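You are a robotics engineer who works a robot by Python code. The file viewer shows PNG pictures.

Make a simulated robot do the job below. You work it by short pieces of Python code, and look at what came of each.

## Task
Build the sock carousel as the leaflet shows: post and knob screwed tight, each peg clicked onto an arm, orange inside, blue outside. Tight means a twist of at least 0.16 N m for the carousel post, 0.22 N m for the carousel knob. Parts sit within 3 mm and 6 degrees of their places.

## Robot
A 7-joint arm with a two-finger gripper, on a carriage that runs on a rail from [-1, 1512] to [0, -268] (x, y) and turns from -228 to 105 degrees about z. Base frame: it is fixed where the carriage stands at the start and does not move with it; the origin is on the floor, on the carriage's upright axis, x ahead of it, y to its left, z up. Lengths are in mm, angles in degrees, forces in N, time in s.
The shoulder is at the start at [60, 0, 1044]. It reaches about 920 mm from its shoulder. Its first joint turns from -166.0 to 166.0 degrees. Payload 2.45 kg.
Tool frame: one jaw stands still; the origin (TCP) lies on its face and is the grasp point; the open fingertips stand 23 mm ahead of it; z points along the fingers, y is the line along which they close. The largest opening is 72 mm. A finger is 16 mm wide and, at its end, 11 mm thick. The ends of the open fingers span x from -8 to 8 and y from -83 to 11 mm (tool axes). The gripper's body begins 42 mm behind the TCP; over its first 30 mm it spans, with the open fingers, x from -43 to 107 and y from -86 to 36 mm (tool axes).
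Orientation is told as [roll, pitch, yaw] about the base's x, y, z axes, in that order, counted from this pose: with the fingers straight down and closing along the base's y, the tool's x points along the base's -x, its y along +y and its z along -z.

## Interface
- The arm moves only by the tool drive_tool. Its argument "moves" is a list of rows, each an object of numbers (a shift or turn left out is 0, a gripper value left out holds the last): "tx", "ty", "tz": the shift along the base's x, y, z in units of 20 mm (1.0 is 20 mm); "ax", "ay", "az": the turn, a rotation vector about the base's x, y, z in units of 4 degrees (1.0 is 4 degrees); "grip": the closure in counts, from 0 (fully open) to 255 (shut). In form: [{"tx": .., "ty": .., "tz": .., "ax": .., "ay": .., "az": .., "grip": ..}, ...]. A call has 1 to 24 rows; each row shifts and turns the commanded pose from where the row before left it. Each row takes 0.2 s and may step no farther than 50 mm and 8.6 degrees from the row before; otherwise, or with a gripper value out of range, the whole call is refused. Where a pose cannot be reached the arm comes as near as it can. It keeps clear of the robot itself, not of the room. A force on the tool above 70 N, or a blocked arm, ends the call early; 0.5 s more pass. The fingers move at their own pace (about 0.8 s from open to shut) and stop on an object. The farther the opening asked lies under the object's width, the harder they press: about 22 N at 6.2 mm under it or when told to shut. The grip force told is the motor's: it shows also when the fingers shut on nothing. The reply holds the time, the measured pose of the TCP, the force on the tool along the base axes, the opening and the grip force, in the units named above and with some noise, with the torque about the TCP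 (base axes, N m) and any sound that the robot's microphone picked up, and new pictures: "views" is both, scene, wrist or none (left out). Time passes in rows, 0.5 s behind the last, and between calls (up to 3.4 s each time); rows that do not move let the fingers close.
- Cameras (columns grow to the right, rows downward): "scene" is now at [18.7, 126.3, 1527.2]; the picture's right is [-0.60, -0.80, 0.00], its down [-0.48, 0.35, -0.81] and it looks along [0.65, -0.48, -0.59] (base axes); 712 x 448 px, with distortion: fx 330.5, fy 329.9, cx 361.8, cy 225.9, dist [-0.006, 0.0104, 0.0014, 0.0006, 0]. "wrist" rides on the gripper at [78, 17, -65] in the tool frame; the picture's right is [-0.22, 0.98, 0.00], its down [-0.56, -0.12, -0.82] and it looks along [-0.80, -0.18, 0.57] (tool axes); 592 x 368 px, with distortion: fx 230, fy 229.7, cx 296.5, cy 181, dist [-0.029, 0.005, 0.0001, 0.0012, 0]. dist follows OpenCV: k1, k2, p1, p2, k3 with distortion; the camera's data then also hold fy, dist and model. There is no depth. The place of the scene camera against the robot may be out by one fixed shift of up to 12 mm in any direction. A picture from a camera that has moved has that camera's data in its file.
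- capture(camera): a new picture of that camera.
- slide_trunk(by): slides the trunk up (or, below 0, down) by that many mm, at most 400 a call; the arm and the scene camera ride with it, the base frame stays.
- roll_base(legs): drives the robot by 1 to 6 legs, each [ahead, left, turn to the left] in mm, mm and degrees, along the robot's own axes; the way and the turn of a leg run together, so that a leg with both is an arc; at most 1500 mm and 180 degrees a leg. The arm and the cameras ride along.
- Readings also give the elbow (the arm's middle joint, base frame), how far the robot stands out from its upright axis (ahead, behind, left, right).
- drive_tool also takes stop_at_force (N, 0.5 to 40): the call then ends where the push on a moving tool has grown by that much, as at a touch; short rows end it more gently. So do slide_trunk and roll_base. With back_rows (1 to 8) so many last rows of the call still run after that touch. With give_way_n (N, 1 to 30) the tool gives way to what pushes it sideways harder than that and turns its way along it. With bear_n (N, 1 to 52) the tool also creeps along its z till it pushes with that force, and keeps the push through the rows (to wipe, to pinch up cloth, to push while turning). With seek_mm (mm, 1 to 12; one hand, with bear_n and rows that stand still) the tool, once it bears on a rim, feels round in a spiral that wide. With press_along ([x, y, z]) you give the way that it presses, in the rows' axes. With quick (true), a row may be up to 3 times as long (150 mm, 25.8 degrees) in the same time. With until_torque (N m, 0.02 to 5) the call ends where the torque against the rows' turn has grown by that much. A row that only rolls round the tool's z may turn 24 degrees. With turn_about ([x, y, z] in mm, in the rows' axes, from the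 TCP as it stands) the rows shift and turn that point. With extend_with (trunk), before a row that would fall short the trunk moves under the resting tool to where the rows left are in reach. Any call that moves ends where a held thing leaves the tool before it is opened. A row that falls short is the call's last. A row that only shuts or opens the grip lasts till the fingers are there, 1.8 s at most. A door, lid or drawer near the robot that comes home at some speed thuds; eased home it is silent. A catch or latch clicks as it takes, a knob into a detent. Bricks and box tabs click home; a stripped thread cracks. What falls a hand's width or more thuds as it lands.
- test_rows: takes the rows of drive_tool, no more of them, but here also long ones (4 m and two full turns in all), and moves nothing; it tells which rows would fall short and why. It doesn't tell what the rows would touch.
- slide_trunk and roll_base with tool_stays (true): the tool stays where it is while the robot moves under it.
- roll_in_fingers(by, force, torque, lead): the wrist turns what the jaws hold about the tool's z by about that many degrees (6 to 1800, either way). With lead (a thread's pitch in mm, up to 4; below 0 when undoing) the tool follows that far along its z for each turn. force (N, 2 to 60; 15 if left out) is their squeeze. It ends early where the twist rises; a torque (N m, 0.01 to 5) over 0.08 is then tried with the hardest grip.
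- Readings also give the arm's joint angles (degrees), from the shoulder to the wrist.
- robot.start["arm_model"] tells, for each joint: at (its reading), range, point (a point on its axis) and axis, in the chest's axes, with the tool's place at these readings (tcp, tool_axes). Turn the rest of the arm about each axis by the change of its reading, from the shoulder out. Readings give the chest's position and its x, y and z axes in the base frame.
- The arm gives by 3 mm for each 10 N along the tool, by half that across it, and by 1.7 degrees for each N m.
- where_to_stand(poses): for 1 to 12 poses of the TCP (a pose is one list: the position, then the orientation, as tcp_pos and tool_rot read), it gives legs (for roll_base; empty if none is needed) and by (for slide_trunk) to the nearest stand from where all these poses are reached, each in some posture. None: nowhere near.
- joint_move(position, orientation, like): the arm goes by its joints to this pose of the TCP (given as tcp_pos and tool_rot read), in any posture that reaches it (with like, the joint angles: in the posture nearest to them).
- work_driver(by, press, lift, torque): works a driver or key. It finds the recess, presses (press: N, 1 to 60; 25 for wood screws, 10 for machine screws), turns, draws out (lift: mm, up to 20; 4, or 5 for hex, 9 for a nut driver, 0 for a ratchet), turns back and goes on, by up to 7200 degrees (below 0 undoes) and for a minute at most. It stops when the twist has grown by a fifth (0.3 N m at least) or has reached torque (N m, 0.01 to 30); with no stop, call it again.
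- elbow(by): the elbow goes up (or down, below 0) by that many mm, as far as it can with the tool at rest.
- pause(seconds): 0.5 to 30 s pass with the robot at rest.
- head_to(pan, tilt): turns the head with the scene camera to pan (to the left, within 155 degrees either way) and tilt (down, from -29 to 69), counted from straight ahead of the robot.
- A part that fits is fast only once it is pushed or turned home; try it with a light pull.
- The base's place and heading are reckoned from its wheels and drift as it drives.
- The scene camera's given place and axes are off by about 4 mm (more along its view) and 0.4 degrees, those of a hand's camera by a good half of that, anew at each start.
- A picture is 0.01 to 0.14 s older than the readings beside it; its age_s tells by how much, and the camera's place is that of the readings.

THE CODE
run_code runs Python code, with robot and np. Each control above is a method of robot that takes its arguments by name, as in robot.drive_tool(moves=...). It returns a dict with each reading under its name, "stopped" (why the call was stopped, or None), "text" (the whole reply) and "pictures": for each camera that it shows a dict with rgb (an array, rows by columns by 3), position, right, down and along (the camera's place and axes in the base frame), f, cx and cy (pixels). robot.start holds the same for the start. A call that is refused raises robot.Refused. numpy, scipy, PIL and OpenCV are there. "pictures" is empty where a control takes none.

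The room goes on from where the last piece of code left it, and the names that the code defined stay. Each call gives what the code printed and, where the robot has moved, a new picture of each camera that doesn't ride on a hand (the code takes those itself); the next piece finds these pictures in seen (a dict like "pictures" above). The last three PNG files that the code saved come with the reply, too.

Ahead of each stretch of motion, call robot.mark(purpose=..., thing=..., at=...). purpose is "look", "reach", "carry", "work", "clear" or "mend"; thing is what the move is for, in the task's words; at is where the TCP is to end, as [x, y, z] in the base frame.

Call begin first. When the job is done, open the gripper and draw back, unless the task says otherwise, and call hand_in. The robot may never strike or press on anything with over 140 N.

Request:
begin()

```text
The code runs in /workdir/runs/start0.
clock: 0.0
tcp_pos: [107.1, -408.0, 1165.3]
tool_rot: [0.1, 0.0, 0.1]
force: [0.0, -1.2, 0.0]
torque: [-0.02, 0.0, -0.01]
grip_width: 72.1
grip_force: 0.0
joint angles: [87.0, 8.5, 4.1, 104.9, -23.0, 78.7, -105.0]
elbow: [67.8, -100.0, 1440.1]
trunk travel left (down, up): [-527.0, 63.0]
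robot x, y, heading: [-0.8, -0.2, -0.0]
stands out: [218.0, 228.0, 1722.0, 494.0]
chest position: [0.1, 0.4, 1043.8]
chest axes: [[1.0, 0.0, 0.0], [0.0, 1.0, 0.0], [0.0, 0.0, 1.0]]
head pan, tilt: [-36.6, 36.4]
at 0 s; pictures: scene
```

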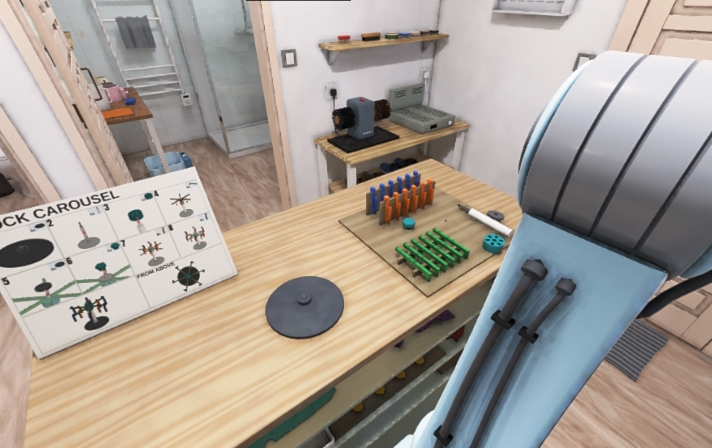

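```python
import cv2, json
from PIL import Image
print({k:(v if k!='pictures' else None) for k,v in robot.start.items()})
p=robot.start['pictures']['scene']
print({k:v for k,v in p.items() if k!='rgb'})
im=p['rgb']
Image.fromarray(im[150:370,0:250]).resize((1250,1100),Image.LANCZOS).save('leaf.png')
Image.fromarray(im[150:310,330:530]).resize((1200,960),Image.LANCZOS).save('parts.png')
print([m for m in dir(robot) if not m.startswith('_')])
```

```text
{'stopped': None, 'text': 'clock: 0.0\ntcp_pos: [107.1, -408.0, 1165.3]\ntool_rot: [0.1, 0.0, 0.1]\nforce: [0.0, -1.2, 0.0]\ntorque: [-0.02, 0.0, -0.01]\ngrip_width: 72.1\ngrip_force: 0.0\njoint angles: [87.0, 8.5, 4.1, 104.9, -23.0, 78.7, -105.0]\nelbow: [67.8, -100.0, 1440.1]\ntrunk travel left (down, up): [-527.0, 63.0]\nrobot x, y, heading: [-0.8, -0.2, -0.0]\nstands out: [218.0, 228.0, 1722.0, 494.0]\nchest position: [0.1, 0.4, 1043.8]\nchest axes: [[1.0, 0.0, 0.0], [0.0, 1.0, 0.0], [0.0, 0.0, 1.0]]\nhead pan, tilt: [-36.6, 36.4]', 'clock': 0.0, 'tcp_pos': [107.1, -408.0, 1165.3], 'tool_rot': [0.1, 0.0, 0.1], 'force': [0.0, -1.2, 0.0], 'torque': [-0.02, 0.0, -0.01], 'grip_width': 72.1, 'grip_force': 0.0, 'joint angles': [87.0, 8.5, 4.1, 104.9, -23.0, 78.7, -105.0], 'elbow': [67.8, -100.0, 1440.1], 'trunk travel left (down, up)': [-527.0, 63.0], 'robot x, y, heading': [-0.8, -0.2, -0.0], 'stands out': [218.0, 228.0, 1722.0, 494.0], 'chest position': [0.1, 0.4, 1043.8], 'chest axes': [[1.0, 0.0, 0.0], [0.0, 1.0, 0.0], [0.0, 0.0, 1.0]], 'head pan, tilt': [-36.6, 36.4], 'pictures': None, 'arm_model': {'at': [87.02, 8.54, 4.11, 104.88, -22.96, 78.7, -104.98], 'range': [[-164.0, 164.0], [-84.0, 118.0], [-147.0, 147.0], [2.0, 147.0], [-164.0, 164.0], [-164.0, 164.0], [-172.0, 172.0]], 'point': [[60.0, 0.0, -168.4], [60.0, 0.0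, 0.0], [60.9, -18.0, 120.4], [67.8, -97.7, 395.7], [81.4, -207.3, 389.7], [107.2, -407.9, 302.2], [107.2, -407.9, 232.2]], 'axis': [[0.0, 0.0, -1.0], [0.9986, 0.052, 0.0], [0.0077, -0.1482, 0.9889], [0.9924, 0.1227, 0.0106], [0.1168, -0.9104, -0.397], [0.8365, -0.224, -0.5001], [0.0, -0.0002, -1.0]], 'slides': [False, False, False, False, False, False, False], 'tcp': [107.2, -408.0, 120.6], 'tool_axes': [[-1.0, 0.0002, 0.0], [0.0002, 1.0, -0.0002], [0.0, -0.0002, -1.0]]}}
{'position': array([  18.7,  126.3, 1527.2]), 'right': array([-0.5956, -0.8033,  0.    ]), 'down': array([-0.4763,  0.3532, -0.8052]), 'along': array([ 0.6468, -0.4796, -0.593 ]), 'f': 330.5, 'cx': 361.8, 'cy': 225.9, 'fy': 329.9, 'dist': array([-0.006 ,  0.0104,  0.0014,  0.0006,  0.    ]), 'model': 'radial', 'age_s': 0.023}
['Refused', 'start']
at 0 s; pictures: leaf.png, parts.png
```

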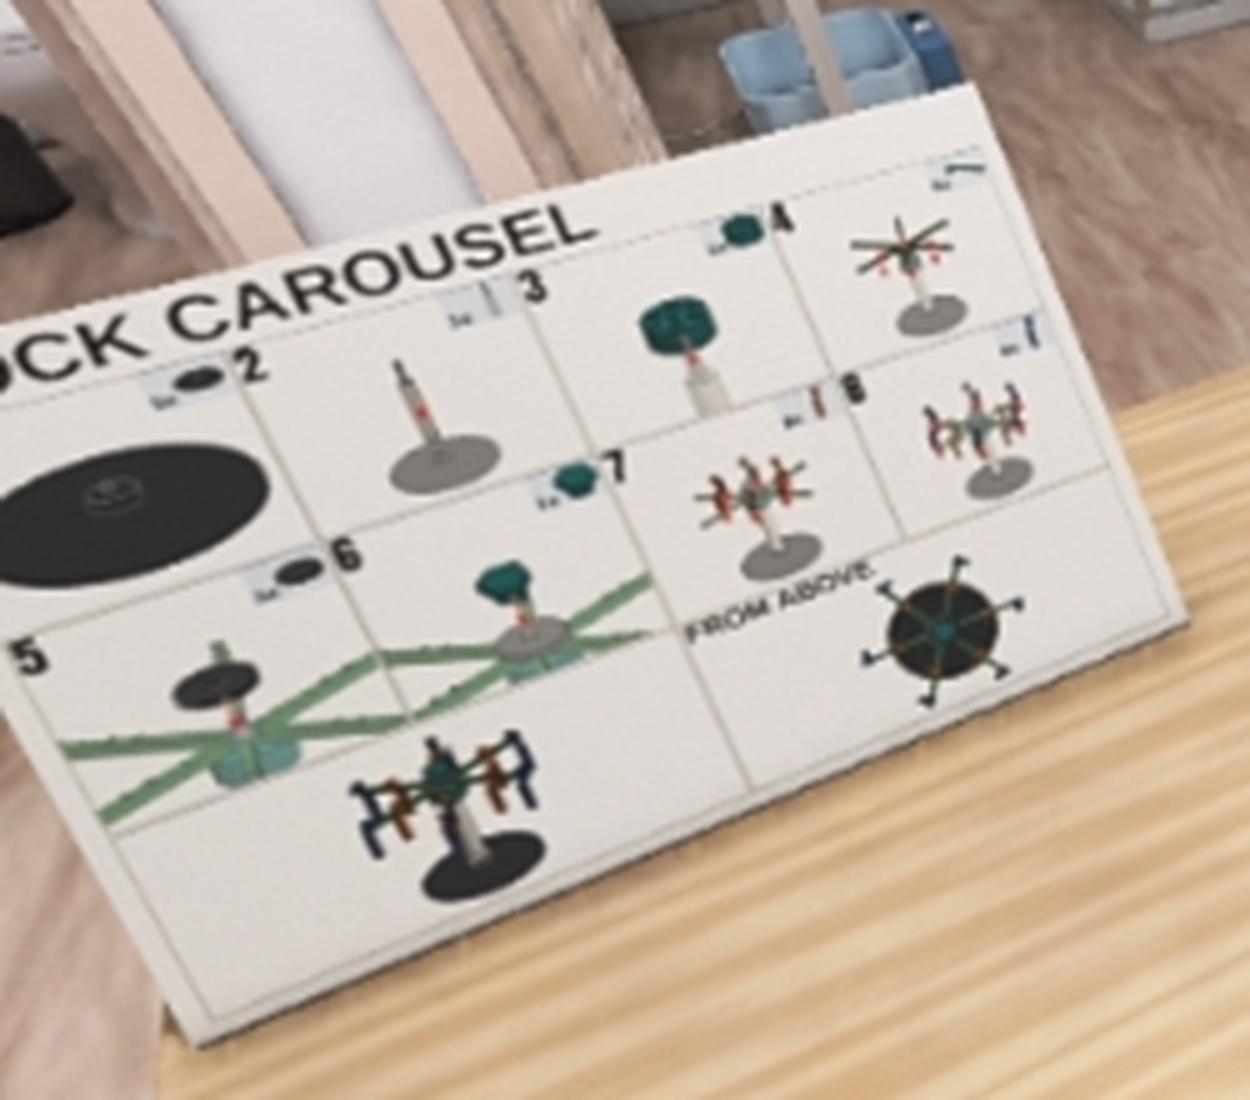

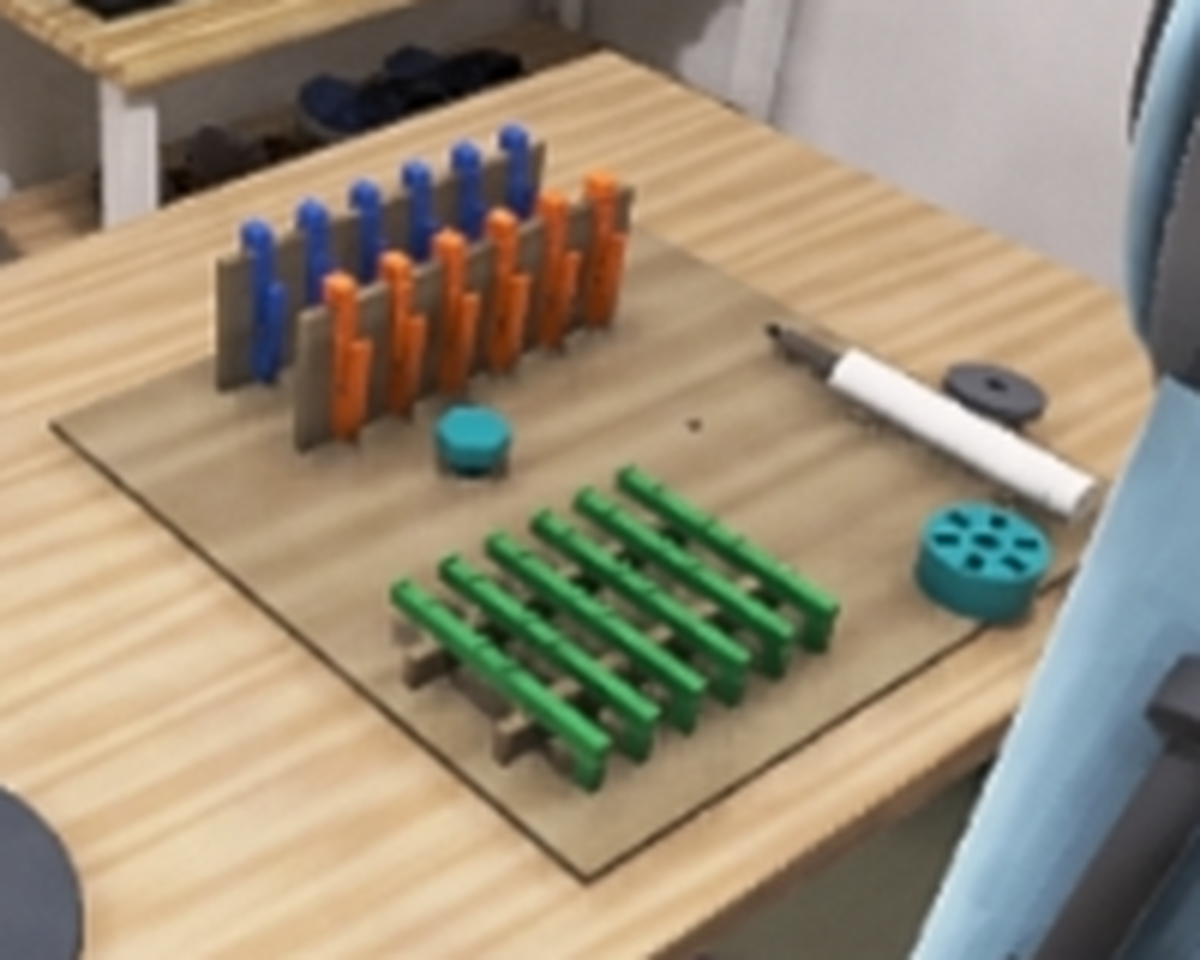

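```python
import numpy as np, cv2, pickle
from PIL import Image, ImageDraw
from scipy.spatial.transform import Rotation as Rot
from scipy.optimize import least_squares
np.set_printoptions(precision=2,suppress=True,linewidth=160)
P={}
P['s0']=robot.start['pictures']['scene']
def cap(cam,name=None,n=4):
    ps=[robot.capture(camera=cam)['pictures'][cam] for i in range(n)]
    p=dict(ps[-1]); p['rgb']=np.mean([q['rgb'].astype(float) for q in ps],0).round().astype(np.uint8)
    for k in ['position','right','down','along']:
        p[k]=np.mean([np.array(q[k],float) for q in ps],0)
    if name: P[name]=p
    return p
def KD(p):
    return np.array([[p['f'],0,p['cx']],[0,p.get('fy',p['f']),p['cy']],[0,0,1.]]),np.array(p['dist'],float)
def Rc(p): return np.array([p['right'],p['down'],p['along']],float)
def proj(p,X):
    X=np.atleast_2d(np.array(X,float)); K,D=KD(p)
    c=(X-np.array(p['position']))@Rc(p).T
    return cv2.projectPoints(c.reshape(-1,1,3),np.zeros(3),np.zeros(3),K,D)[0].reshape(-1,2)
def ray(p,uv):
    K,D=KD(p); n=cv2.undistortPoints(np.array(uv,float).reshape(-1,1,2),K,D).reshape(-1,2)
    d=np.c_[n,np.ones(len(n))]@Rc(p); return d/np.linalg.norm(d,axis=1)[:,None]
def onz(p,uv,z):
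    d=ray(p,uv); o=np.array(p['position']); r=o+d*((z-o[2])/d[:,2])[:,None]
    return r[0] if len(r)==1 else r
def tri(obs):
    A=np.zeros((3,3));b=np.zeros(3)
    for p,uv in obs:
        d=ray(p,uv)[0];M=np.eye(3)-np.outer(d,d);A+=M;b+=M@np.array(p['position'])
    X=np.linalg.solve(A,b)
    return X,[proj(p,X)[0]-np.array(uv) for p,uv in obs]
def crop(p,x0,y0,x1,y1,s,fn,pts=None,grid=True,gam=1.0,lines=None):
    im=p['rgb'] if isinstance(p,dict) else p
    x0=max(0,int(x0));y0=max(0,int(y0));x1=min(im.shape[1],int(x1));y1=min(im.shape[0],int(y1))
    c=im[y0:y1,x0:x1]
    if gam!=1: c=(255*(c/255.)**gam).astype(np.uint8)
    I=Image.fromarray(c).resize(((x1-x0)*s,(y1-y0)*s),Image.BICUBIC); d=ImageDraw.Draw(I)
    T=lambda u,v:((u-x0+.5)*s,(v-y0+.5)*s)
    if grid:
        st=10 if s>=5 else (20 if s>=3 else 50)
        for u in range((x0//st+1)*st,x1,st):
            x=T(u,0)[0]; d.line([x,0,x,8],fill=(255,0,0)); d.text((x+2,8),str(u),fill=(255,0,0))
        for v in range((y0//st+1)*st,y1,st):
            y=T(0,v)[1]; d.line([0,y,8,y],fill=(255,0,0)); d.text((10,y-5),str(v),fill=(255,0,0))
    if pts is not None:
        for u,v in np.atleast_2d(pts):
            x,y=T(u,v); d.ellipse([x-1.5,y-1.5,x+1.5,y+1.5],fill=(255,0,255))
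    if lines is not None:
        for L in lines: d.line([T(u,v) for u,v in L],fill=(255,0,255),width=1)
    if fn: I.save(fn)
    return I
cap('scene','s0')
w=cap('wrist','w0'); crop(w,0,0,592,368,2,'w.png')
robot.mark(purpose='look',thing='leaflet',at=[107,-408,1165])
r=robot.head_to(pan=5,tilt=38)
p=cap('scene','s1',8); crop(p,0,0,712,448,2,'s.png')
```

```text
at 1 s; pictures: scene, w.png, s.png
```

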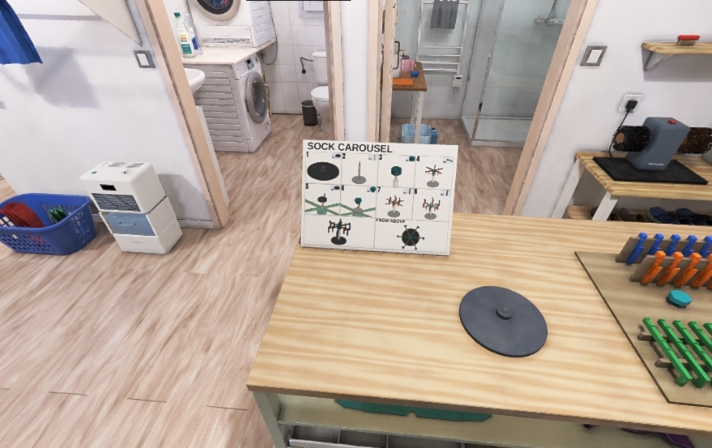

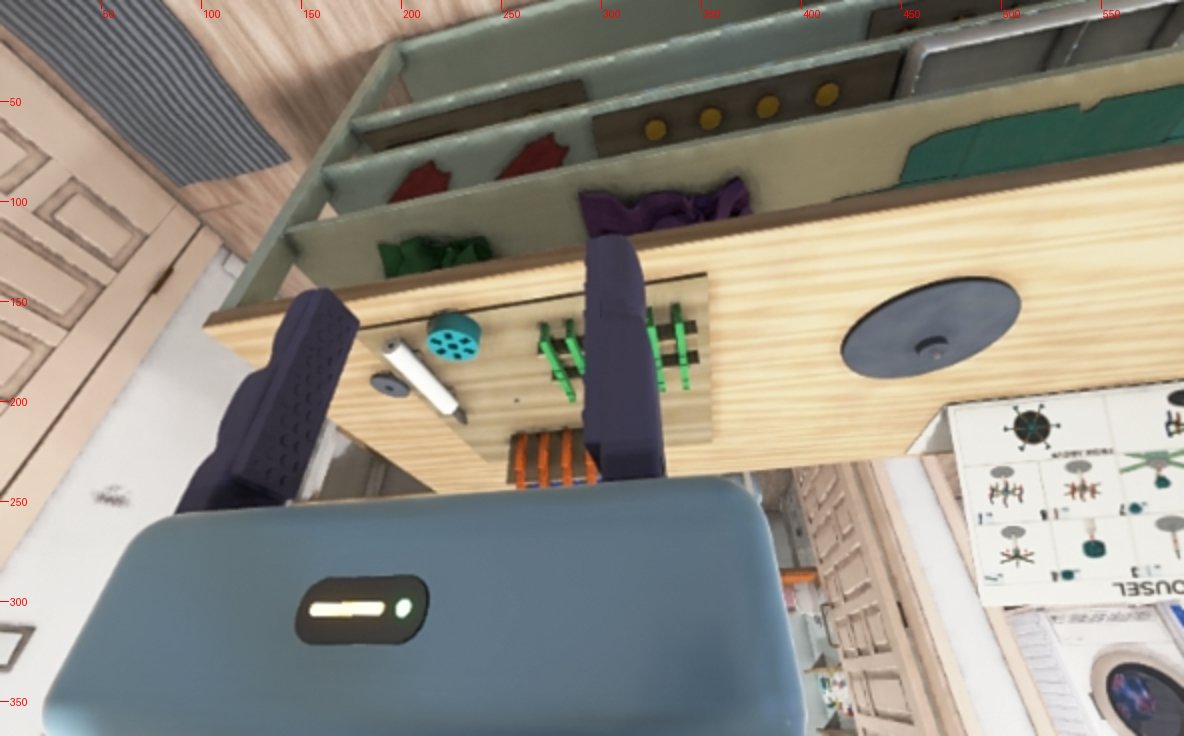

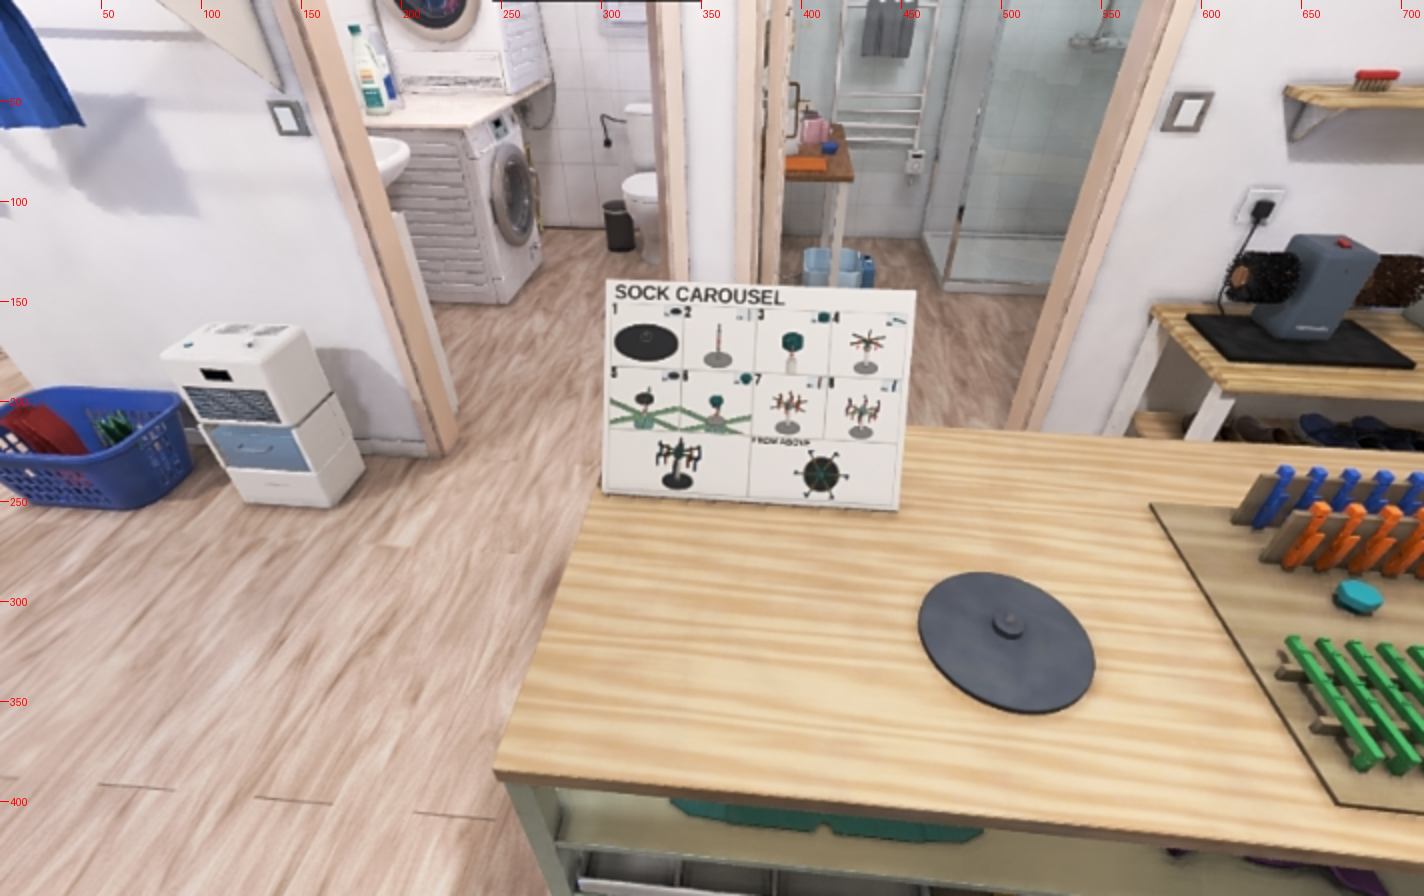

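```python
print(P['s1']['position'],P['w0']['position'])
crop(P['s1'],295,135,465,260,8,'a.png')
s0,w0,s1=P['s0'],P['w0'],P['s1']
for n,a,b in [('matcorner near-left',(428,296.5),(353,136.5)),('mat far-left',(338.5,221),(355.5,221)),('boss',(304.5,297),(467,175)),('dot',(445.3,220.5),(258,199.7)),('washer',(495.5,213.8),(194.3,192.5)),('hub',(494,239.5),(226,171))]:
    print(n,tri([(s0,a),(w0,b)]))
```

```text
[  36.5  193.1 1524.5] [  29.5 -390.2 1228.6]
matcorner near-left (array([ 377.8 , -349.4 ,  884.46]), [array([-0.08, -0.57]), array([ 0.19, -0.71])])
mat far-left (array([ 790.71, -349.05,  884.09]), [array([ 0.06, -0.39]), array([ 0.14, -0.38])])
boss (array([543.67, -87.93, 905.95]), [array([ 0.  , -0.05]), array([ 0.04, -0.07])])
dot (array([ 569.51, -625.67,  892.29]), [array([-0.07,  0.39]), array([-0.18,  0.39])])
washer (array([ 489.25, -782.14,  897.6 ]), [array([-0.28,  0.91]), array([-0.61,  1.02])])
hub (array([ 394.68, -634.62,  918.22]), [array([-0.11,  0.94]), array([-0.46,  1.14])])
at 1 s; pictures: a.png
```

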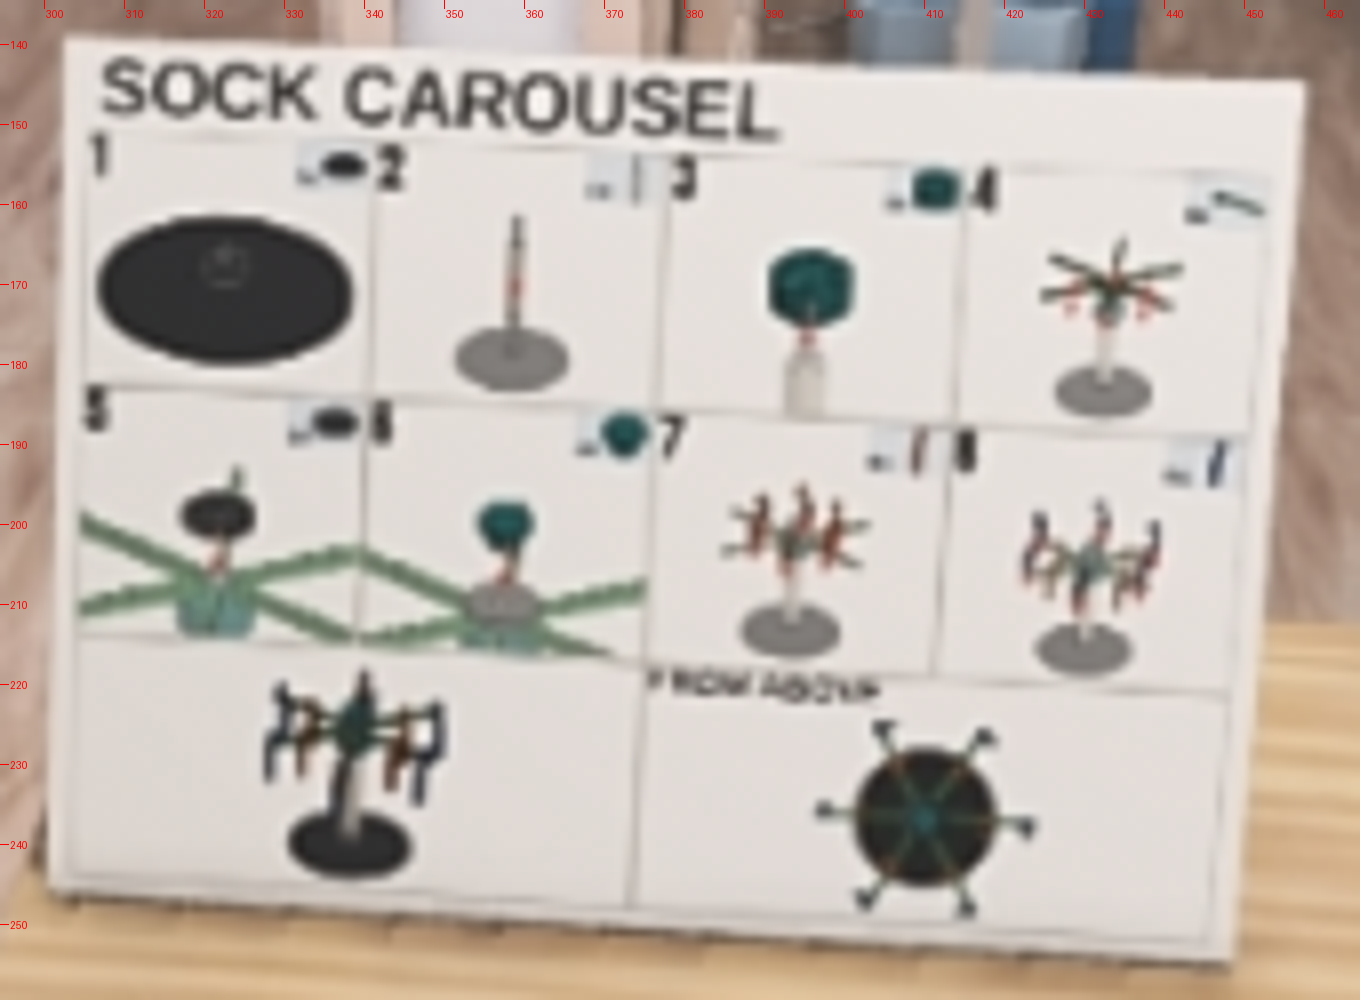

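```python
ZT=882
print(onz(s1,[(300.5,246.5),(449,255),(247,385),(711,432)],ZT))
print(tri([(s1,(457.5,144.5)),(s0,(195,166.5))]),tri([(s1,(410,236.5)),(s0,(189,276)),(w0,(516,213.5))]))
print(onz(s0,[(372.8,187.5),(415.5,171.5),(387,196.5),(430,179.5)],ZT+85))
print(onz(s0,[(367,215),(380,225),(408.8,222),(398,248),(429,275),(434,229),(468,251),(458,204.5),(511,233)],[ZT+5][0]))
def headcam(pan,tilt,base=(0,0,0),dz=0):
    h=np.radians(base[2]);a=np.radians(pan)+h;t=np.radians(tilt)
    m=np.array([base[0]+(-60*np.cos(h)-184.6*np.sin(h)),base[1]+(-60*np.sin(h)+184.6*np.cos(h))])
    q=dict(s0); q['position']=np.array([m[0]+97.5*np.cos(a),m[1]+97.5*np.sin(a),1526+dz])
    q['along']=np.array([np.cos(a)*np.cos(t),np.sin(a)*np.cos(t),-np.sin(t)]);q['right']=np.array([np.sin(a),-np.cos(a),0]);q['down']=np.cross(q['along'],q['right'])
    return q
FA=tri([(s1,(410,236.5)),(s0,(189,276)),(w0,(516,213.5))])[0]
for pan,tilt in [(-45,20),(-48,25),(-50,30),(-52,36),(-45,25)]:
    print(pan,tilt,proj(headcam(pan,tilt),[FA,FA+[0,50,-30],FA+[0,50,40],FA+[40,0,130]]).ravel())
```

```text
[[ 744.58  435.48  882.  ]
 [ 745.73    6.56  882.  ]
 [ 334.07  444.56  882.  ]
 [ 330.02 -391.46  882.  ]]
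(array([ 879.57,   12.19, 1155.93]), [array([-0.04,  0.39]), array([-0.14, -0.4 ])]) (array([770.26, 120.69, 920.94]), [array([-0.41,  0.2 ]), array([ 0.41, -0.16]), array([-0.  ,  0.21])])
[[ 784.5  -488.04  967.  ]
 [ 784.09 -687.62  967.  ]
 [ 710.71 -488.86  967.  ]
 [ 708.9  -685.63  967.  ]]
[[ 756.98 -443.28  887.  ]
 [ 685.45 -442.38  887.  ]
 [ 641.67 -529.87  887.  ]
 [ 562.69 -411.97  887.  ]
 [ 427.34 -403.96  887.  ]
 [ 564.82 -568.54  887.  ]
 [ 429.07 -569.39  887.  ]
 [ 615.95 -745.7   887.  ]
 [ 404.68 -749.59  887.  ]]
-45 20 [108.69 406.24  82.29 432.44  72.42 406.75  88.92 347.61]
-48 25 [ 95.34 381.44  70.44 407.24  57.52 383.52  69.09 325.82]
-50 30 [ 89.26 355.05  66.43 380.01  50.93 358.06  57.13 302.19]
-52 36 [ 83.51 324.24  63.21 348.36  44.83 328.14  44.39 273.96]
-45 25 [119.7  370.08  96.47 393.66  85.21 370.39  96.71 315.66]
at 1 s; pictures: none, as the robot has not moved
```

```python
robot.mark(purpose='look',thing='leaflet and parts',at=[107,-408,1165])
r=robot.head_to(pan=-52,tilt=27)
p=cap('scene','s2',12); crop(p,0,230,180,448,6,'a.png')
```

```text
at 3 s; pictures: scene, a.png
```

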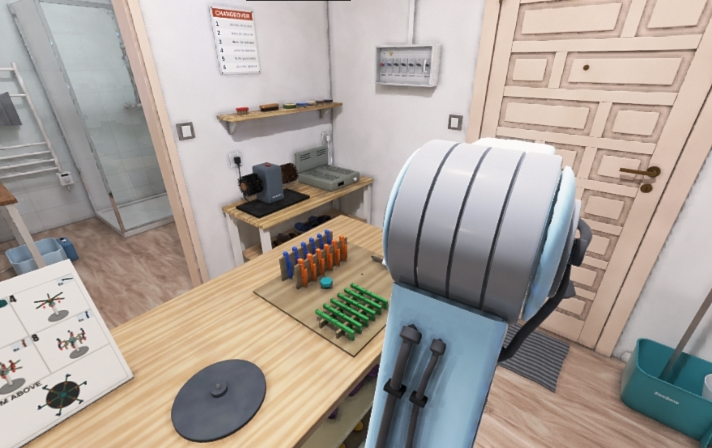

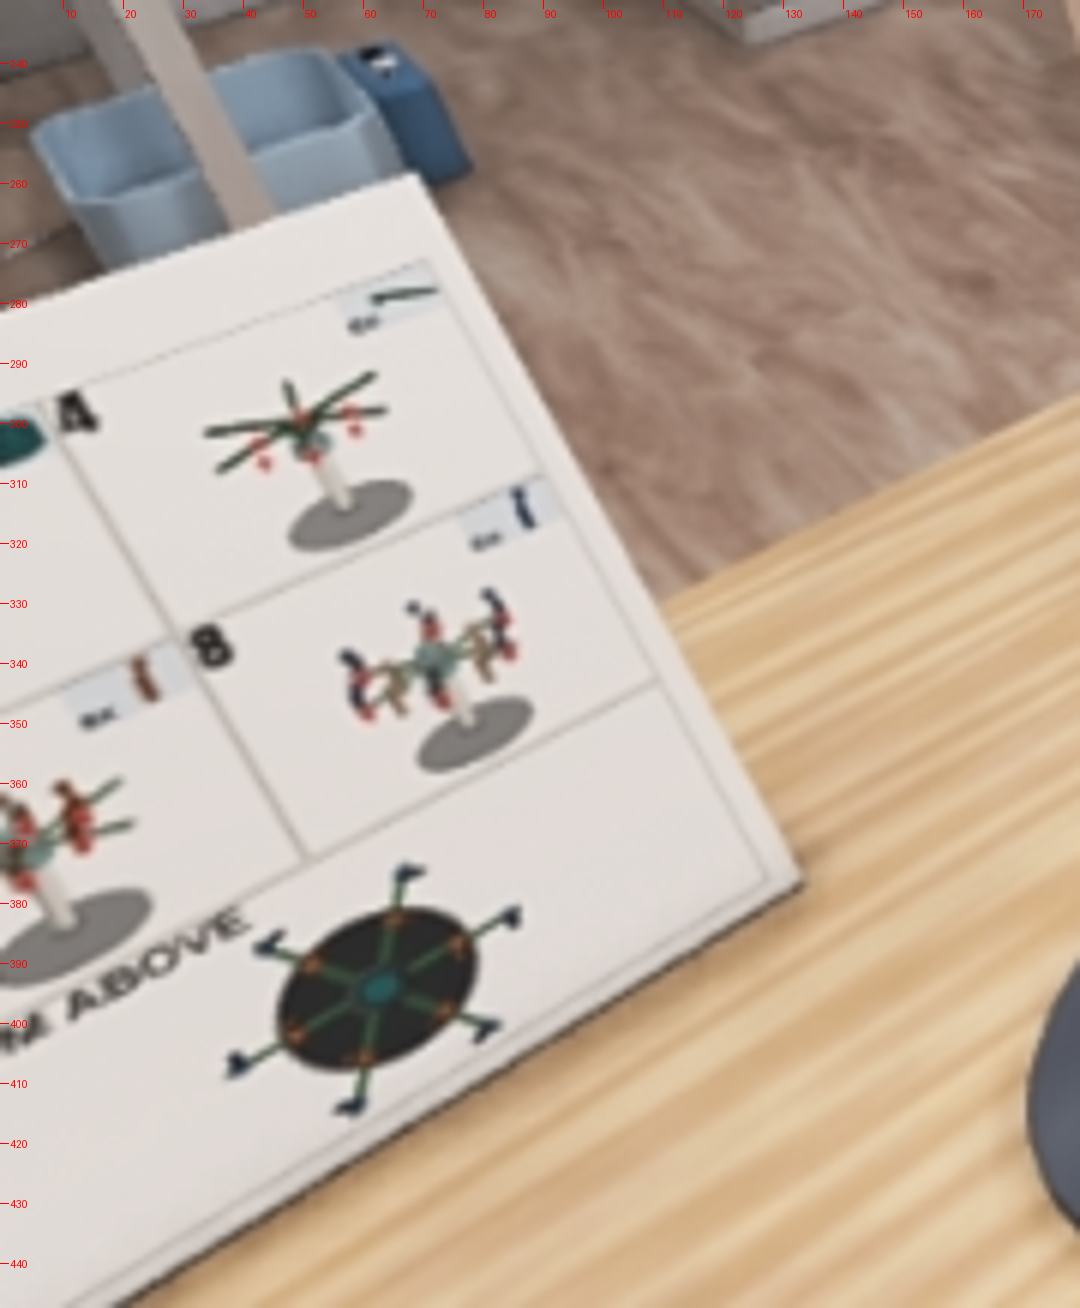

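```python
def leafrect(p,u0,u1,v0,v1,s,fn,gam=1):
    O=np.array([745.7,6.6,882]);U=np.array([0,1.,0]);V=np.array([879.6,6.6,1155.9])-O;V/=np.linalg.norm(V)
    uu,vv=np.meshgrid(np.arange(u1,u0,-1/s),np.arange(v1,v0,-1/s))
    X=O+uu.reshape(-1,1)*U+vv.reshape(-1,1)*V
    m=proj(p,X).astype(np.float32).reshape(uu.shape+(2,))
    im=cv2.remap(p['rgb'],m[...,0],m[...,1],cv2.INTER_CUBIC)
    im=(255*(im/255.)**gam).astype(np.uint8)
    if fn: Image.fromarray(im).save(fn)
    return im
a=leafrect(P['s2'],50,180,-10,110,6,None,0.6);b=leafrect(P['s0'],50,180,-10,110,6,None,0.6)
Image.fromarray(np.hstack([a,b])).save('a.png')
for pose in [[760,-690,960,0,0,0],[760,-490,960,0,0,0],[690,-690,960,0,0,0],[490,-782,895,0,0,0],[544,-88,1100,0,0,0]]:
    print(pose,robot.where_to_stand(poses=[pose])['text'])
```

```text
[760, -690, 960, 0, 0, 0] legs: None
by: None
[760, -490, 960, 0, 0, 0] legs: None
by: None
[690, -690, 960, 0, 0, 0] legs: None
by: None
[490, -782, 895, 0, 0, 0] legs: [[0.2, -265.0, 0.0]]
by: 0.0
[544, -88, 1100, 0, 0, 0] legs: []
by: 0.0
at 3 s; pictures: scene, a.png
```

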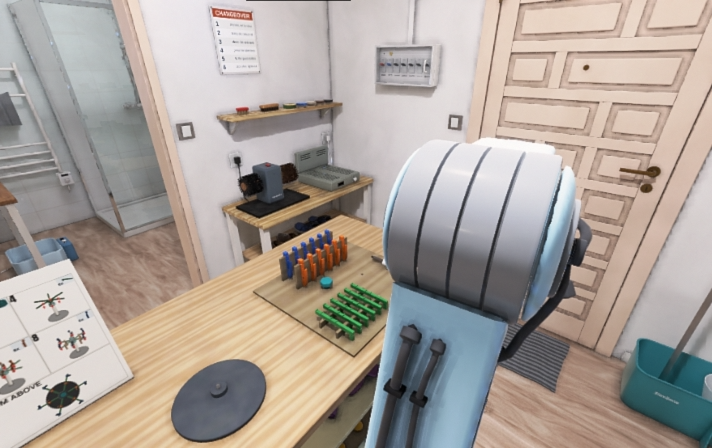

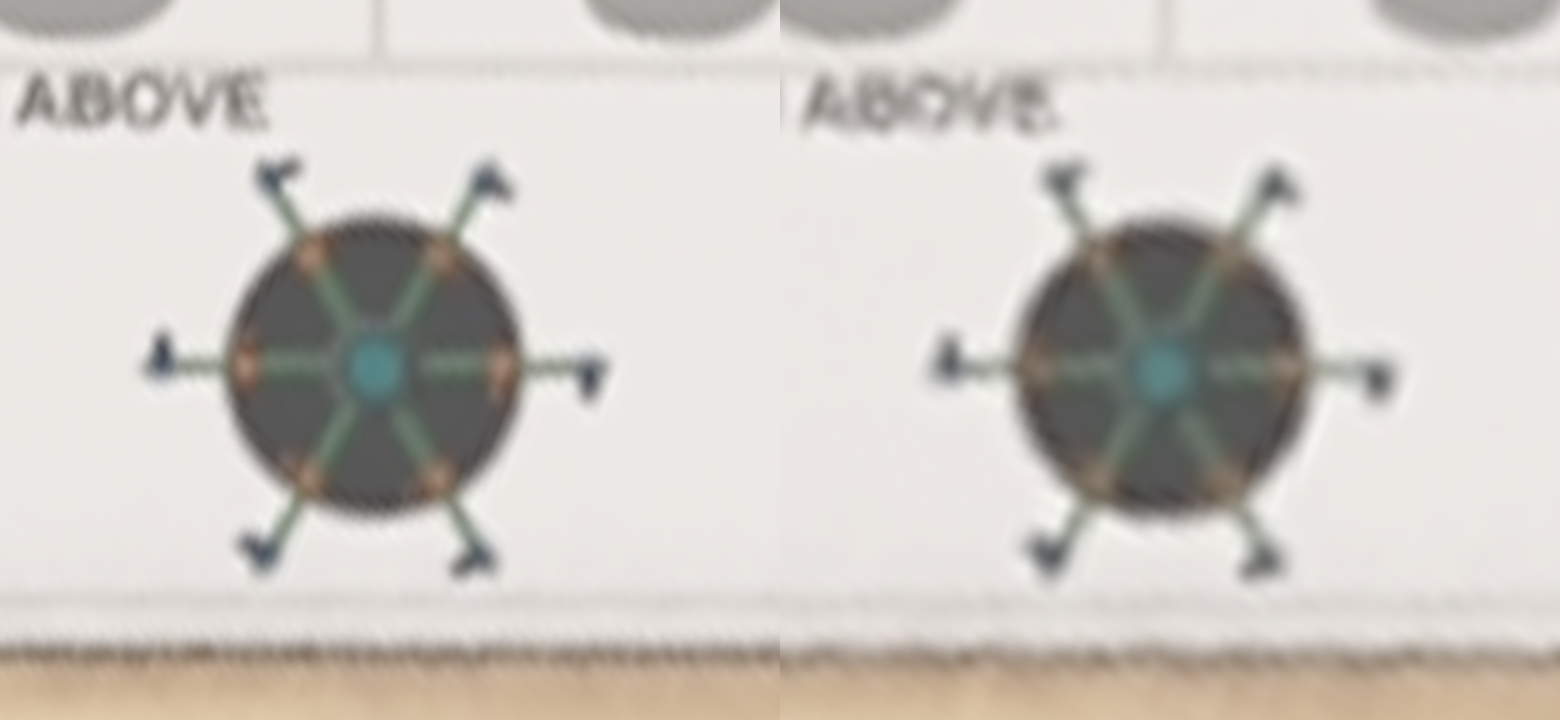

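```python
print(onz(P['s2'],[(665,445),(540,392),(640,385),(560,340)],0))
robot.mark(purpose='reach',thing='carousel post',at=[-110,-675,1165])
r=robot.roll_base(legs=[[0,-266,0],[0,0,-28]])
print(r['text'])
p=cap('scene','s3',10); crop(p,0,0,712,448,2,'a.png')
```

```text
[[ -516.02 -1424.69     0.  ]
 [  -23.77 -1361.71    -0.  ]
 [ -426.23 -1733.65     0.  ]
 [  -37.44 -1821.17     0.  ]]
clock: 6.3
tcp_pos: [-90.9, -676.4, 1164.6]
tool_rot: [0.0, -0.1, -27.1]
force: [0.3, 0.1, 0.2]
torque: [0.0, -0.01, 0.0]
grip_width: 72.1
grip_force: 0.1
joint angles: [87.1, 8.5, 4.1, 104.9, -22.9, 78.7, -105.0]
elbow: [17.6, -381.3, 1440.8]
trunk travel left (down, up): [-527.0, 63.0]
robot x, y, heading: [-0.3, -263.2, -27.2]
stands out: [219.0, 1016.0, 1823.0, 494.0]
chest position: [-0.8, -263.9, 1044.1]
chest axes: [[0.8898, -0.4563, 0.0], [0.4563, 0.8898, 0.0], [0.0, 0.0, 1.0]]
head pan, tilt: [-52.1, 26.9]
at 6 s; pictures: scene, a.png
```

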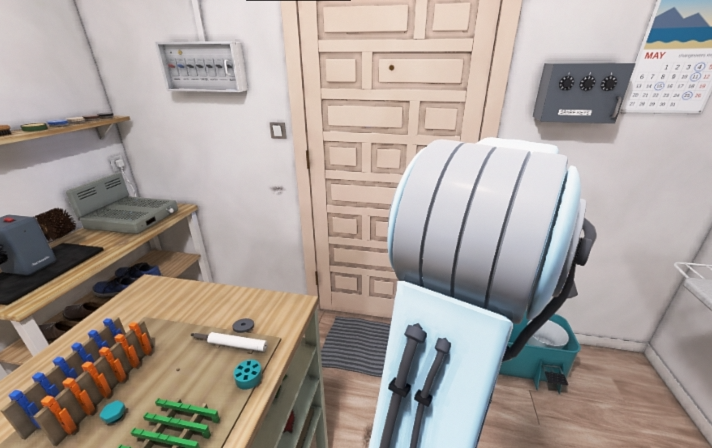

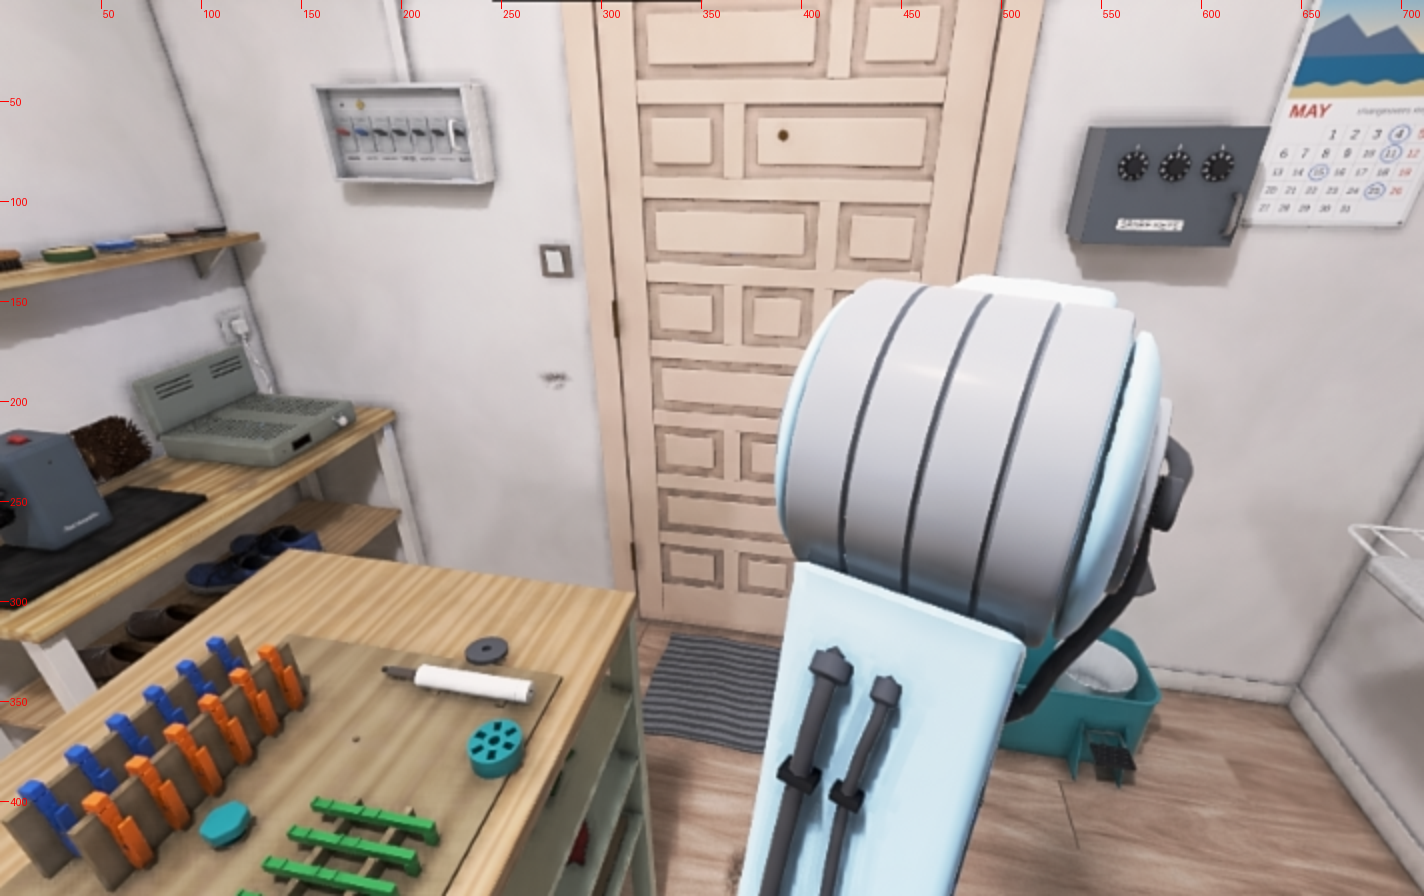

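```python
s3=P['s3']
crop(s3,0,305,170,448,8,'a.png')
crop(s3,150,305,290,448,8,'b.png')
robot.mark(purpose='look',thing='base and parts',at=[-91,-676,1165])
r=robot.head_to(pan=-2,tilt=48)
p=cap('scene','s4',10); crop(p,0,0,712,448,2,'c.png')
```

```text
at 8 s; pictures: scene, a.png, b.png, c.png
```

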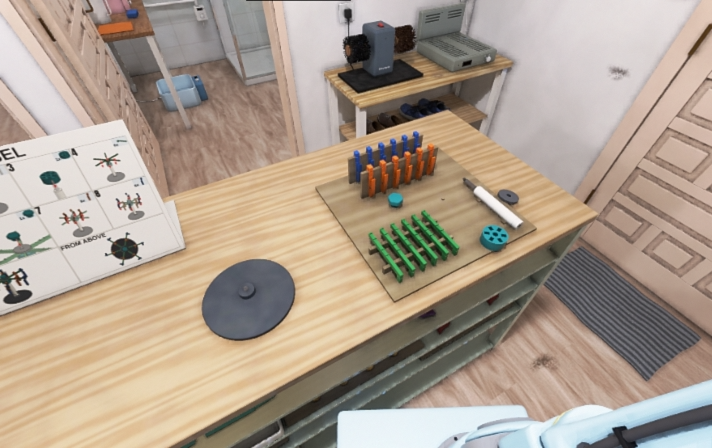

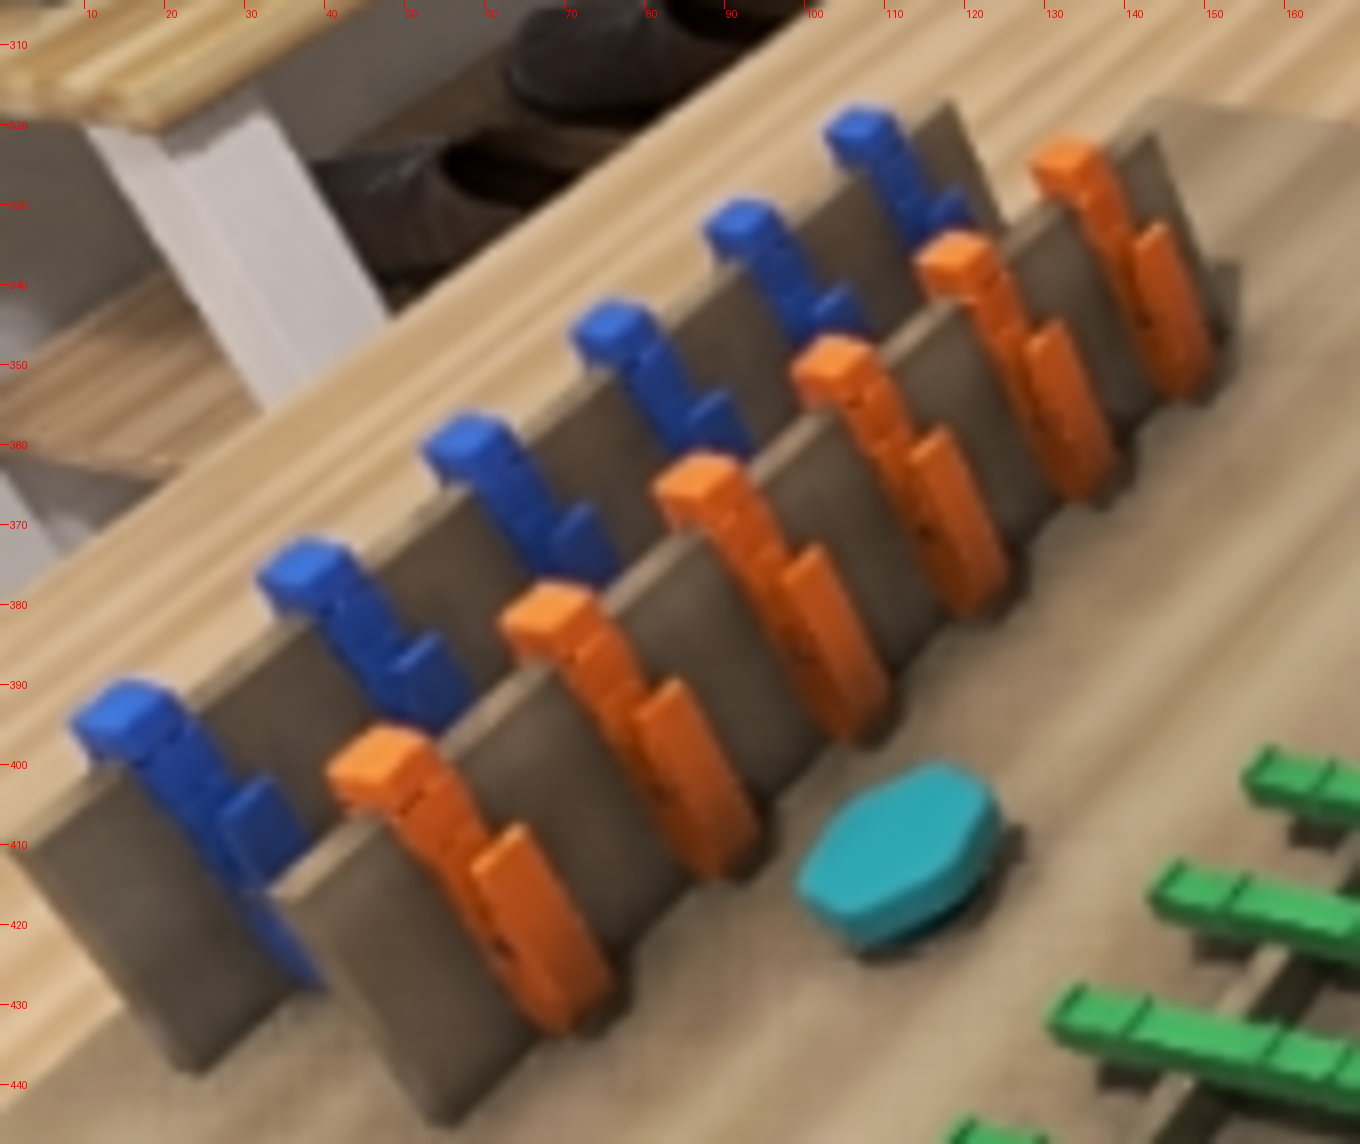

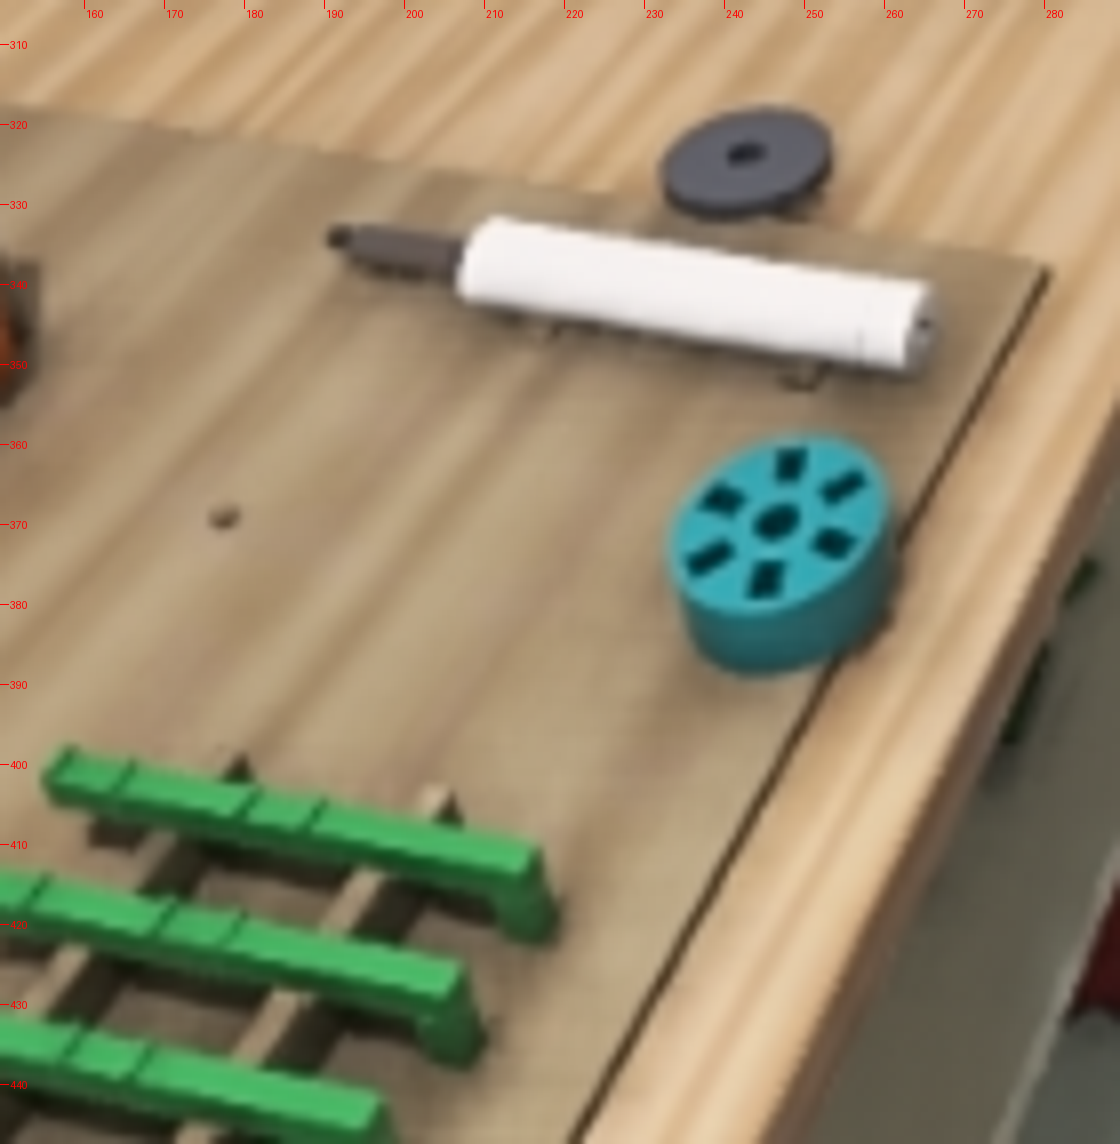

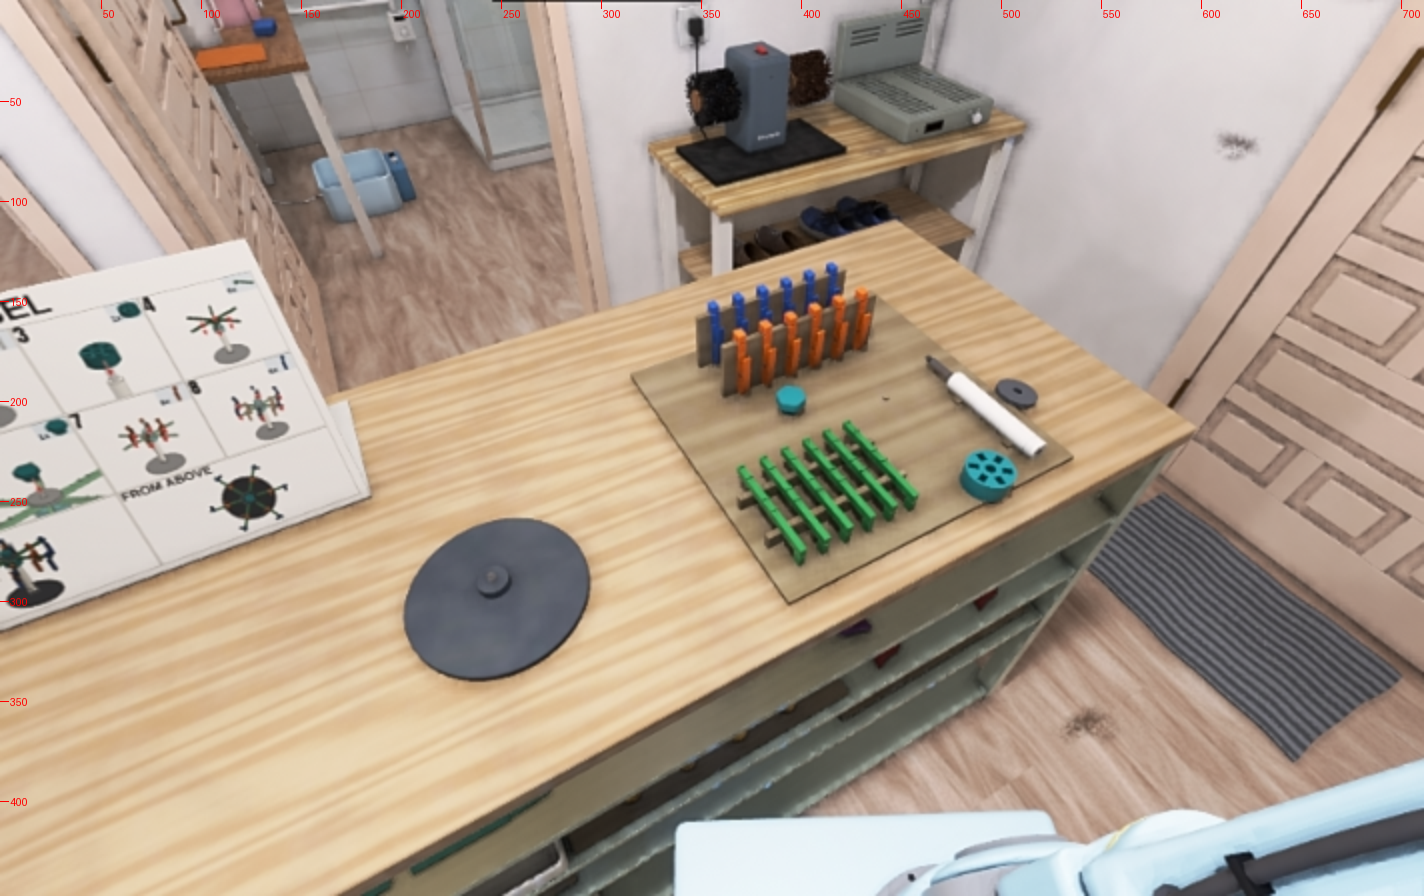

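```python
s4=P['s4']; print(s4['position'],s3['position'])
crop(s4,195,250,305,345,10,'a.png',gam=0.7)
crop(s4,335,120,545,295,6,'b.png')
crop(s0,335,160,525,300,7,'c.png')
```

```text
[ 107.3 -115.7 1508.4] [  50.1 -174.4 1543.8]
at 8 s; pictures: a.png, b.png, c.png
```

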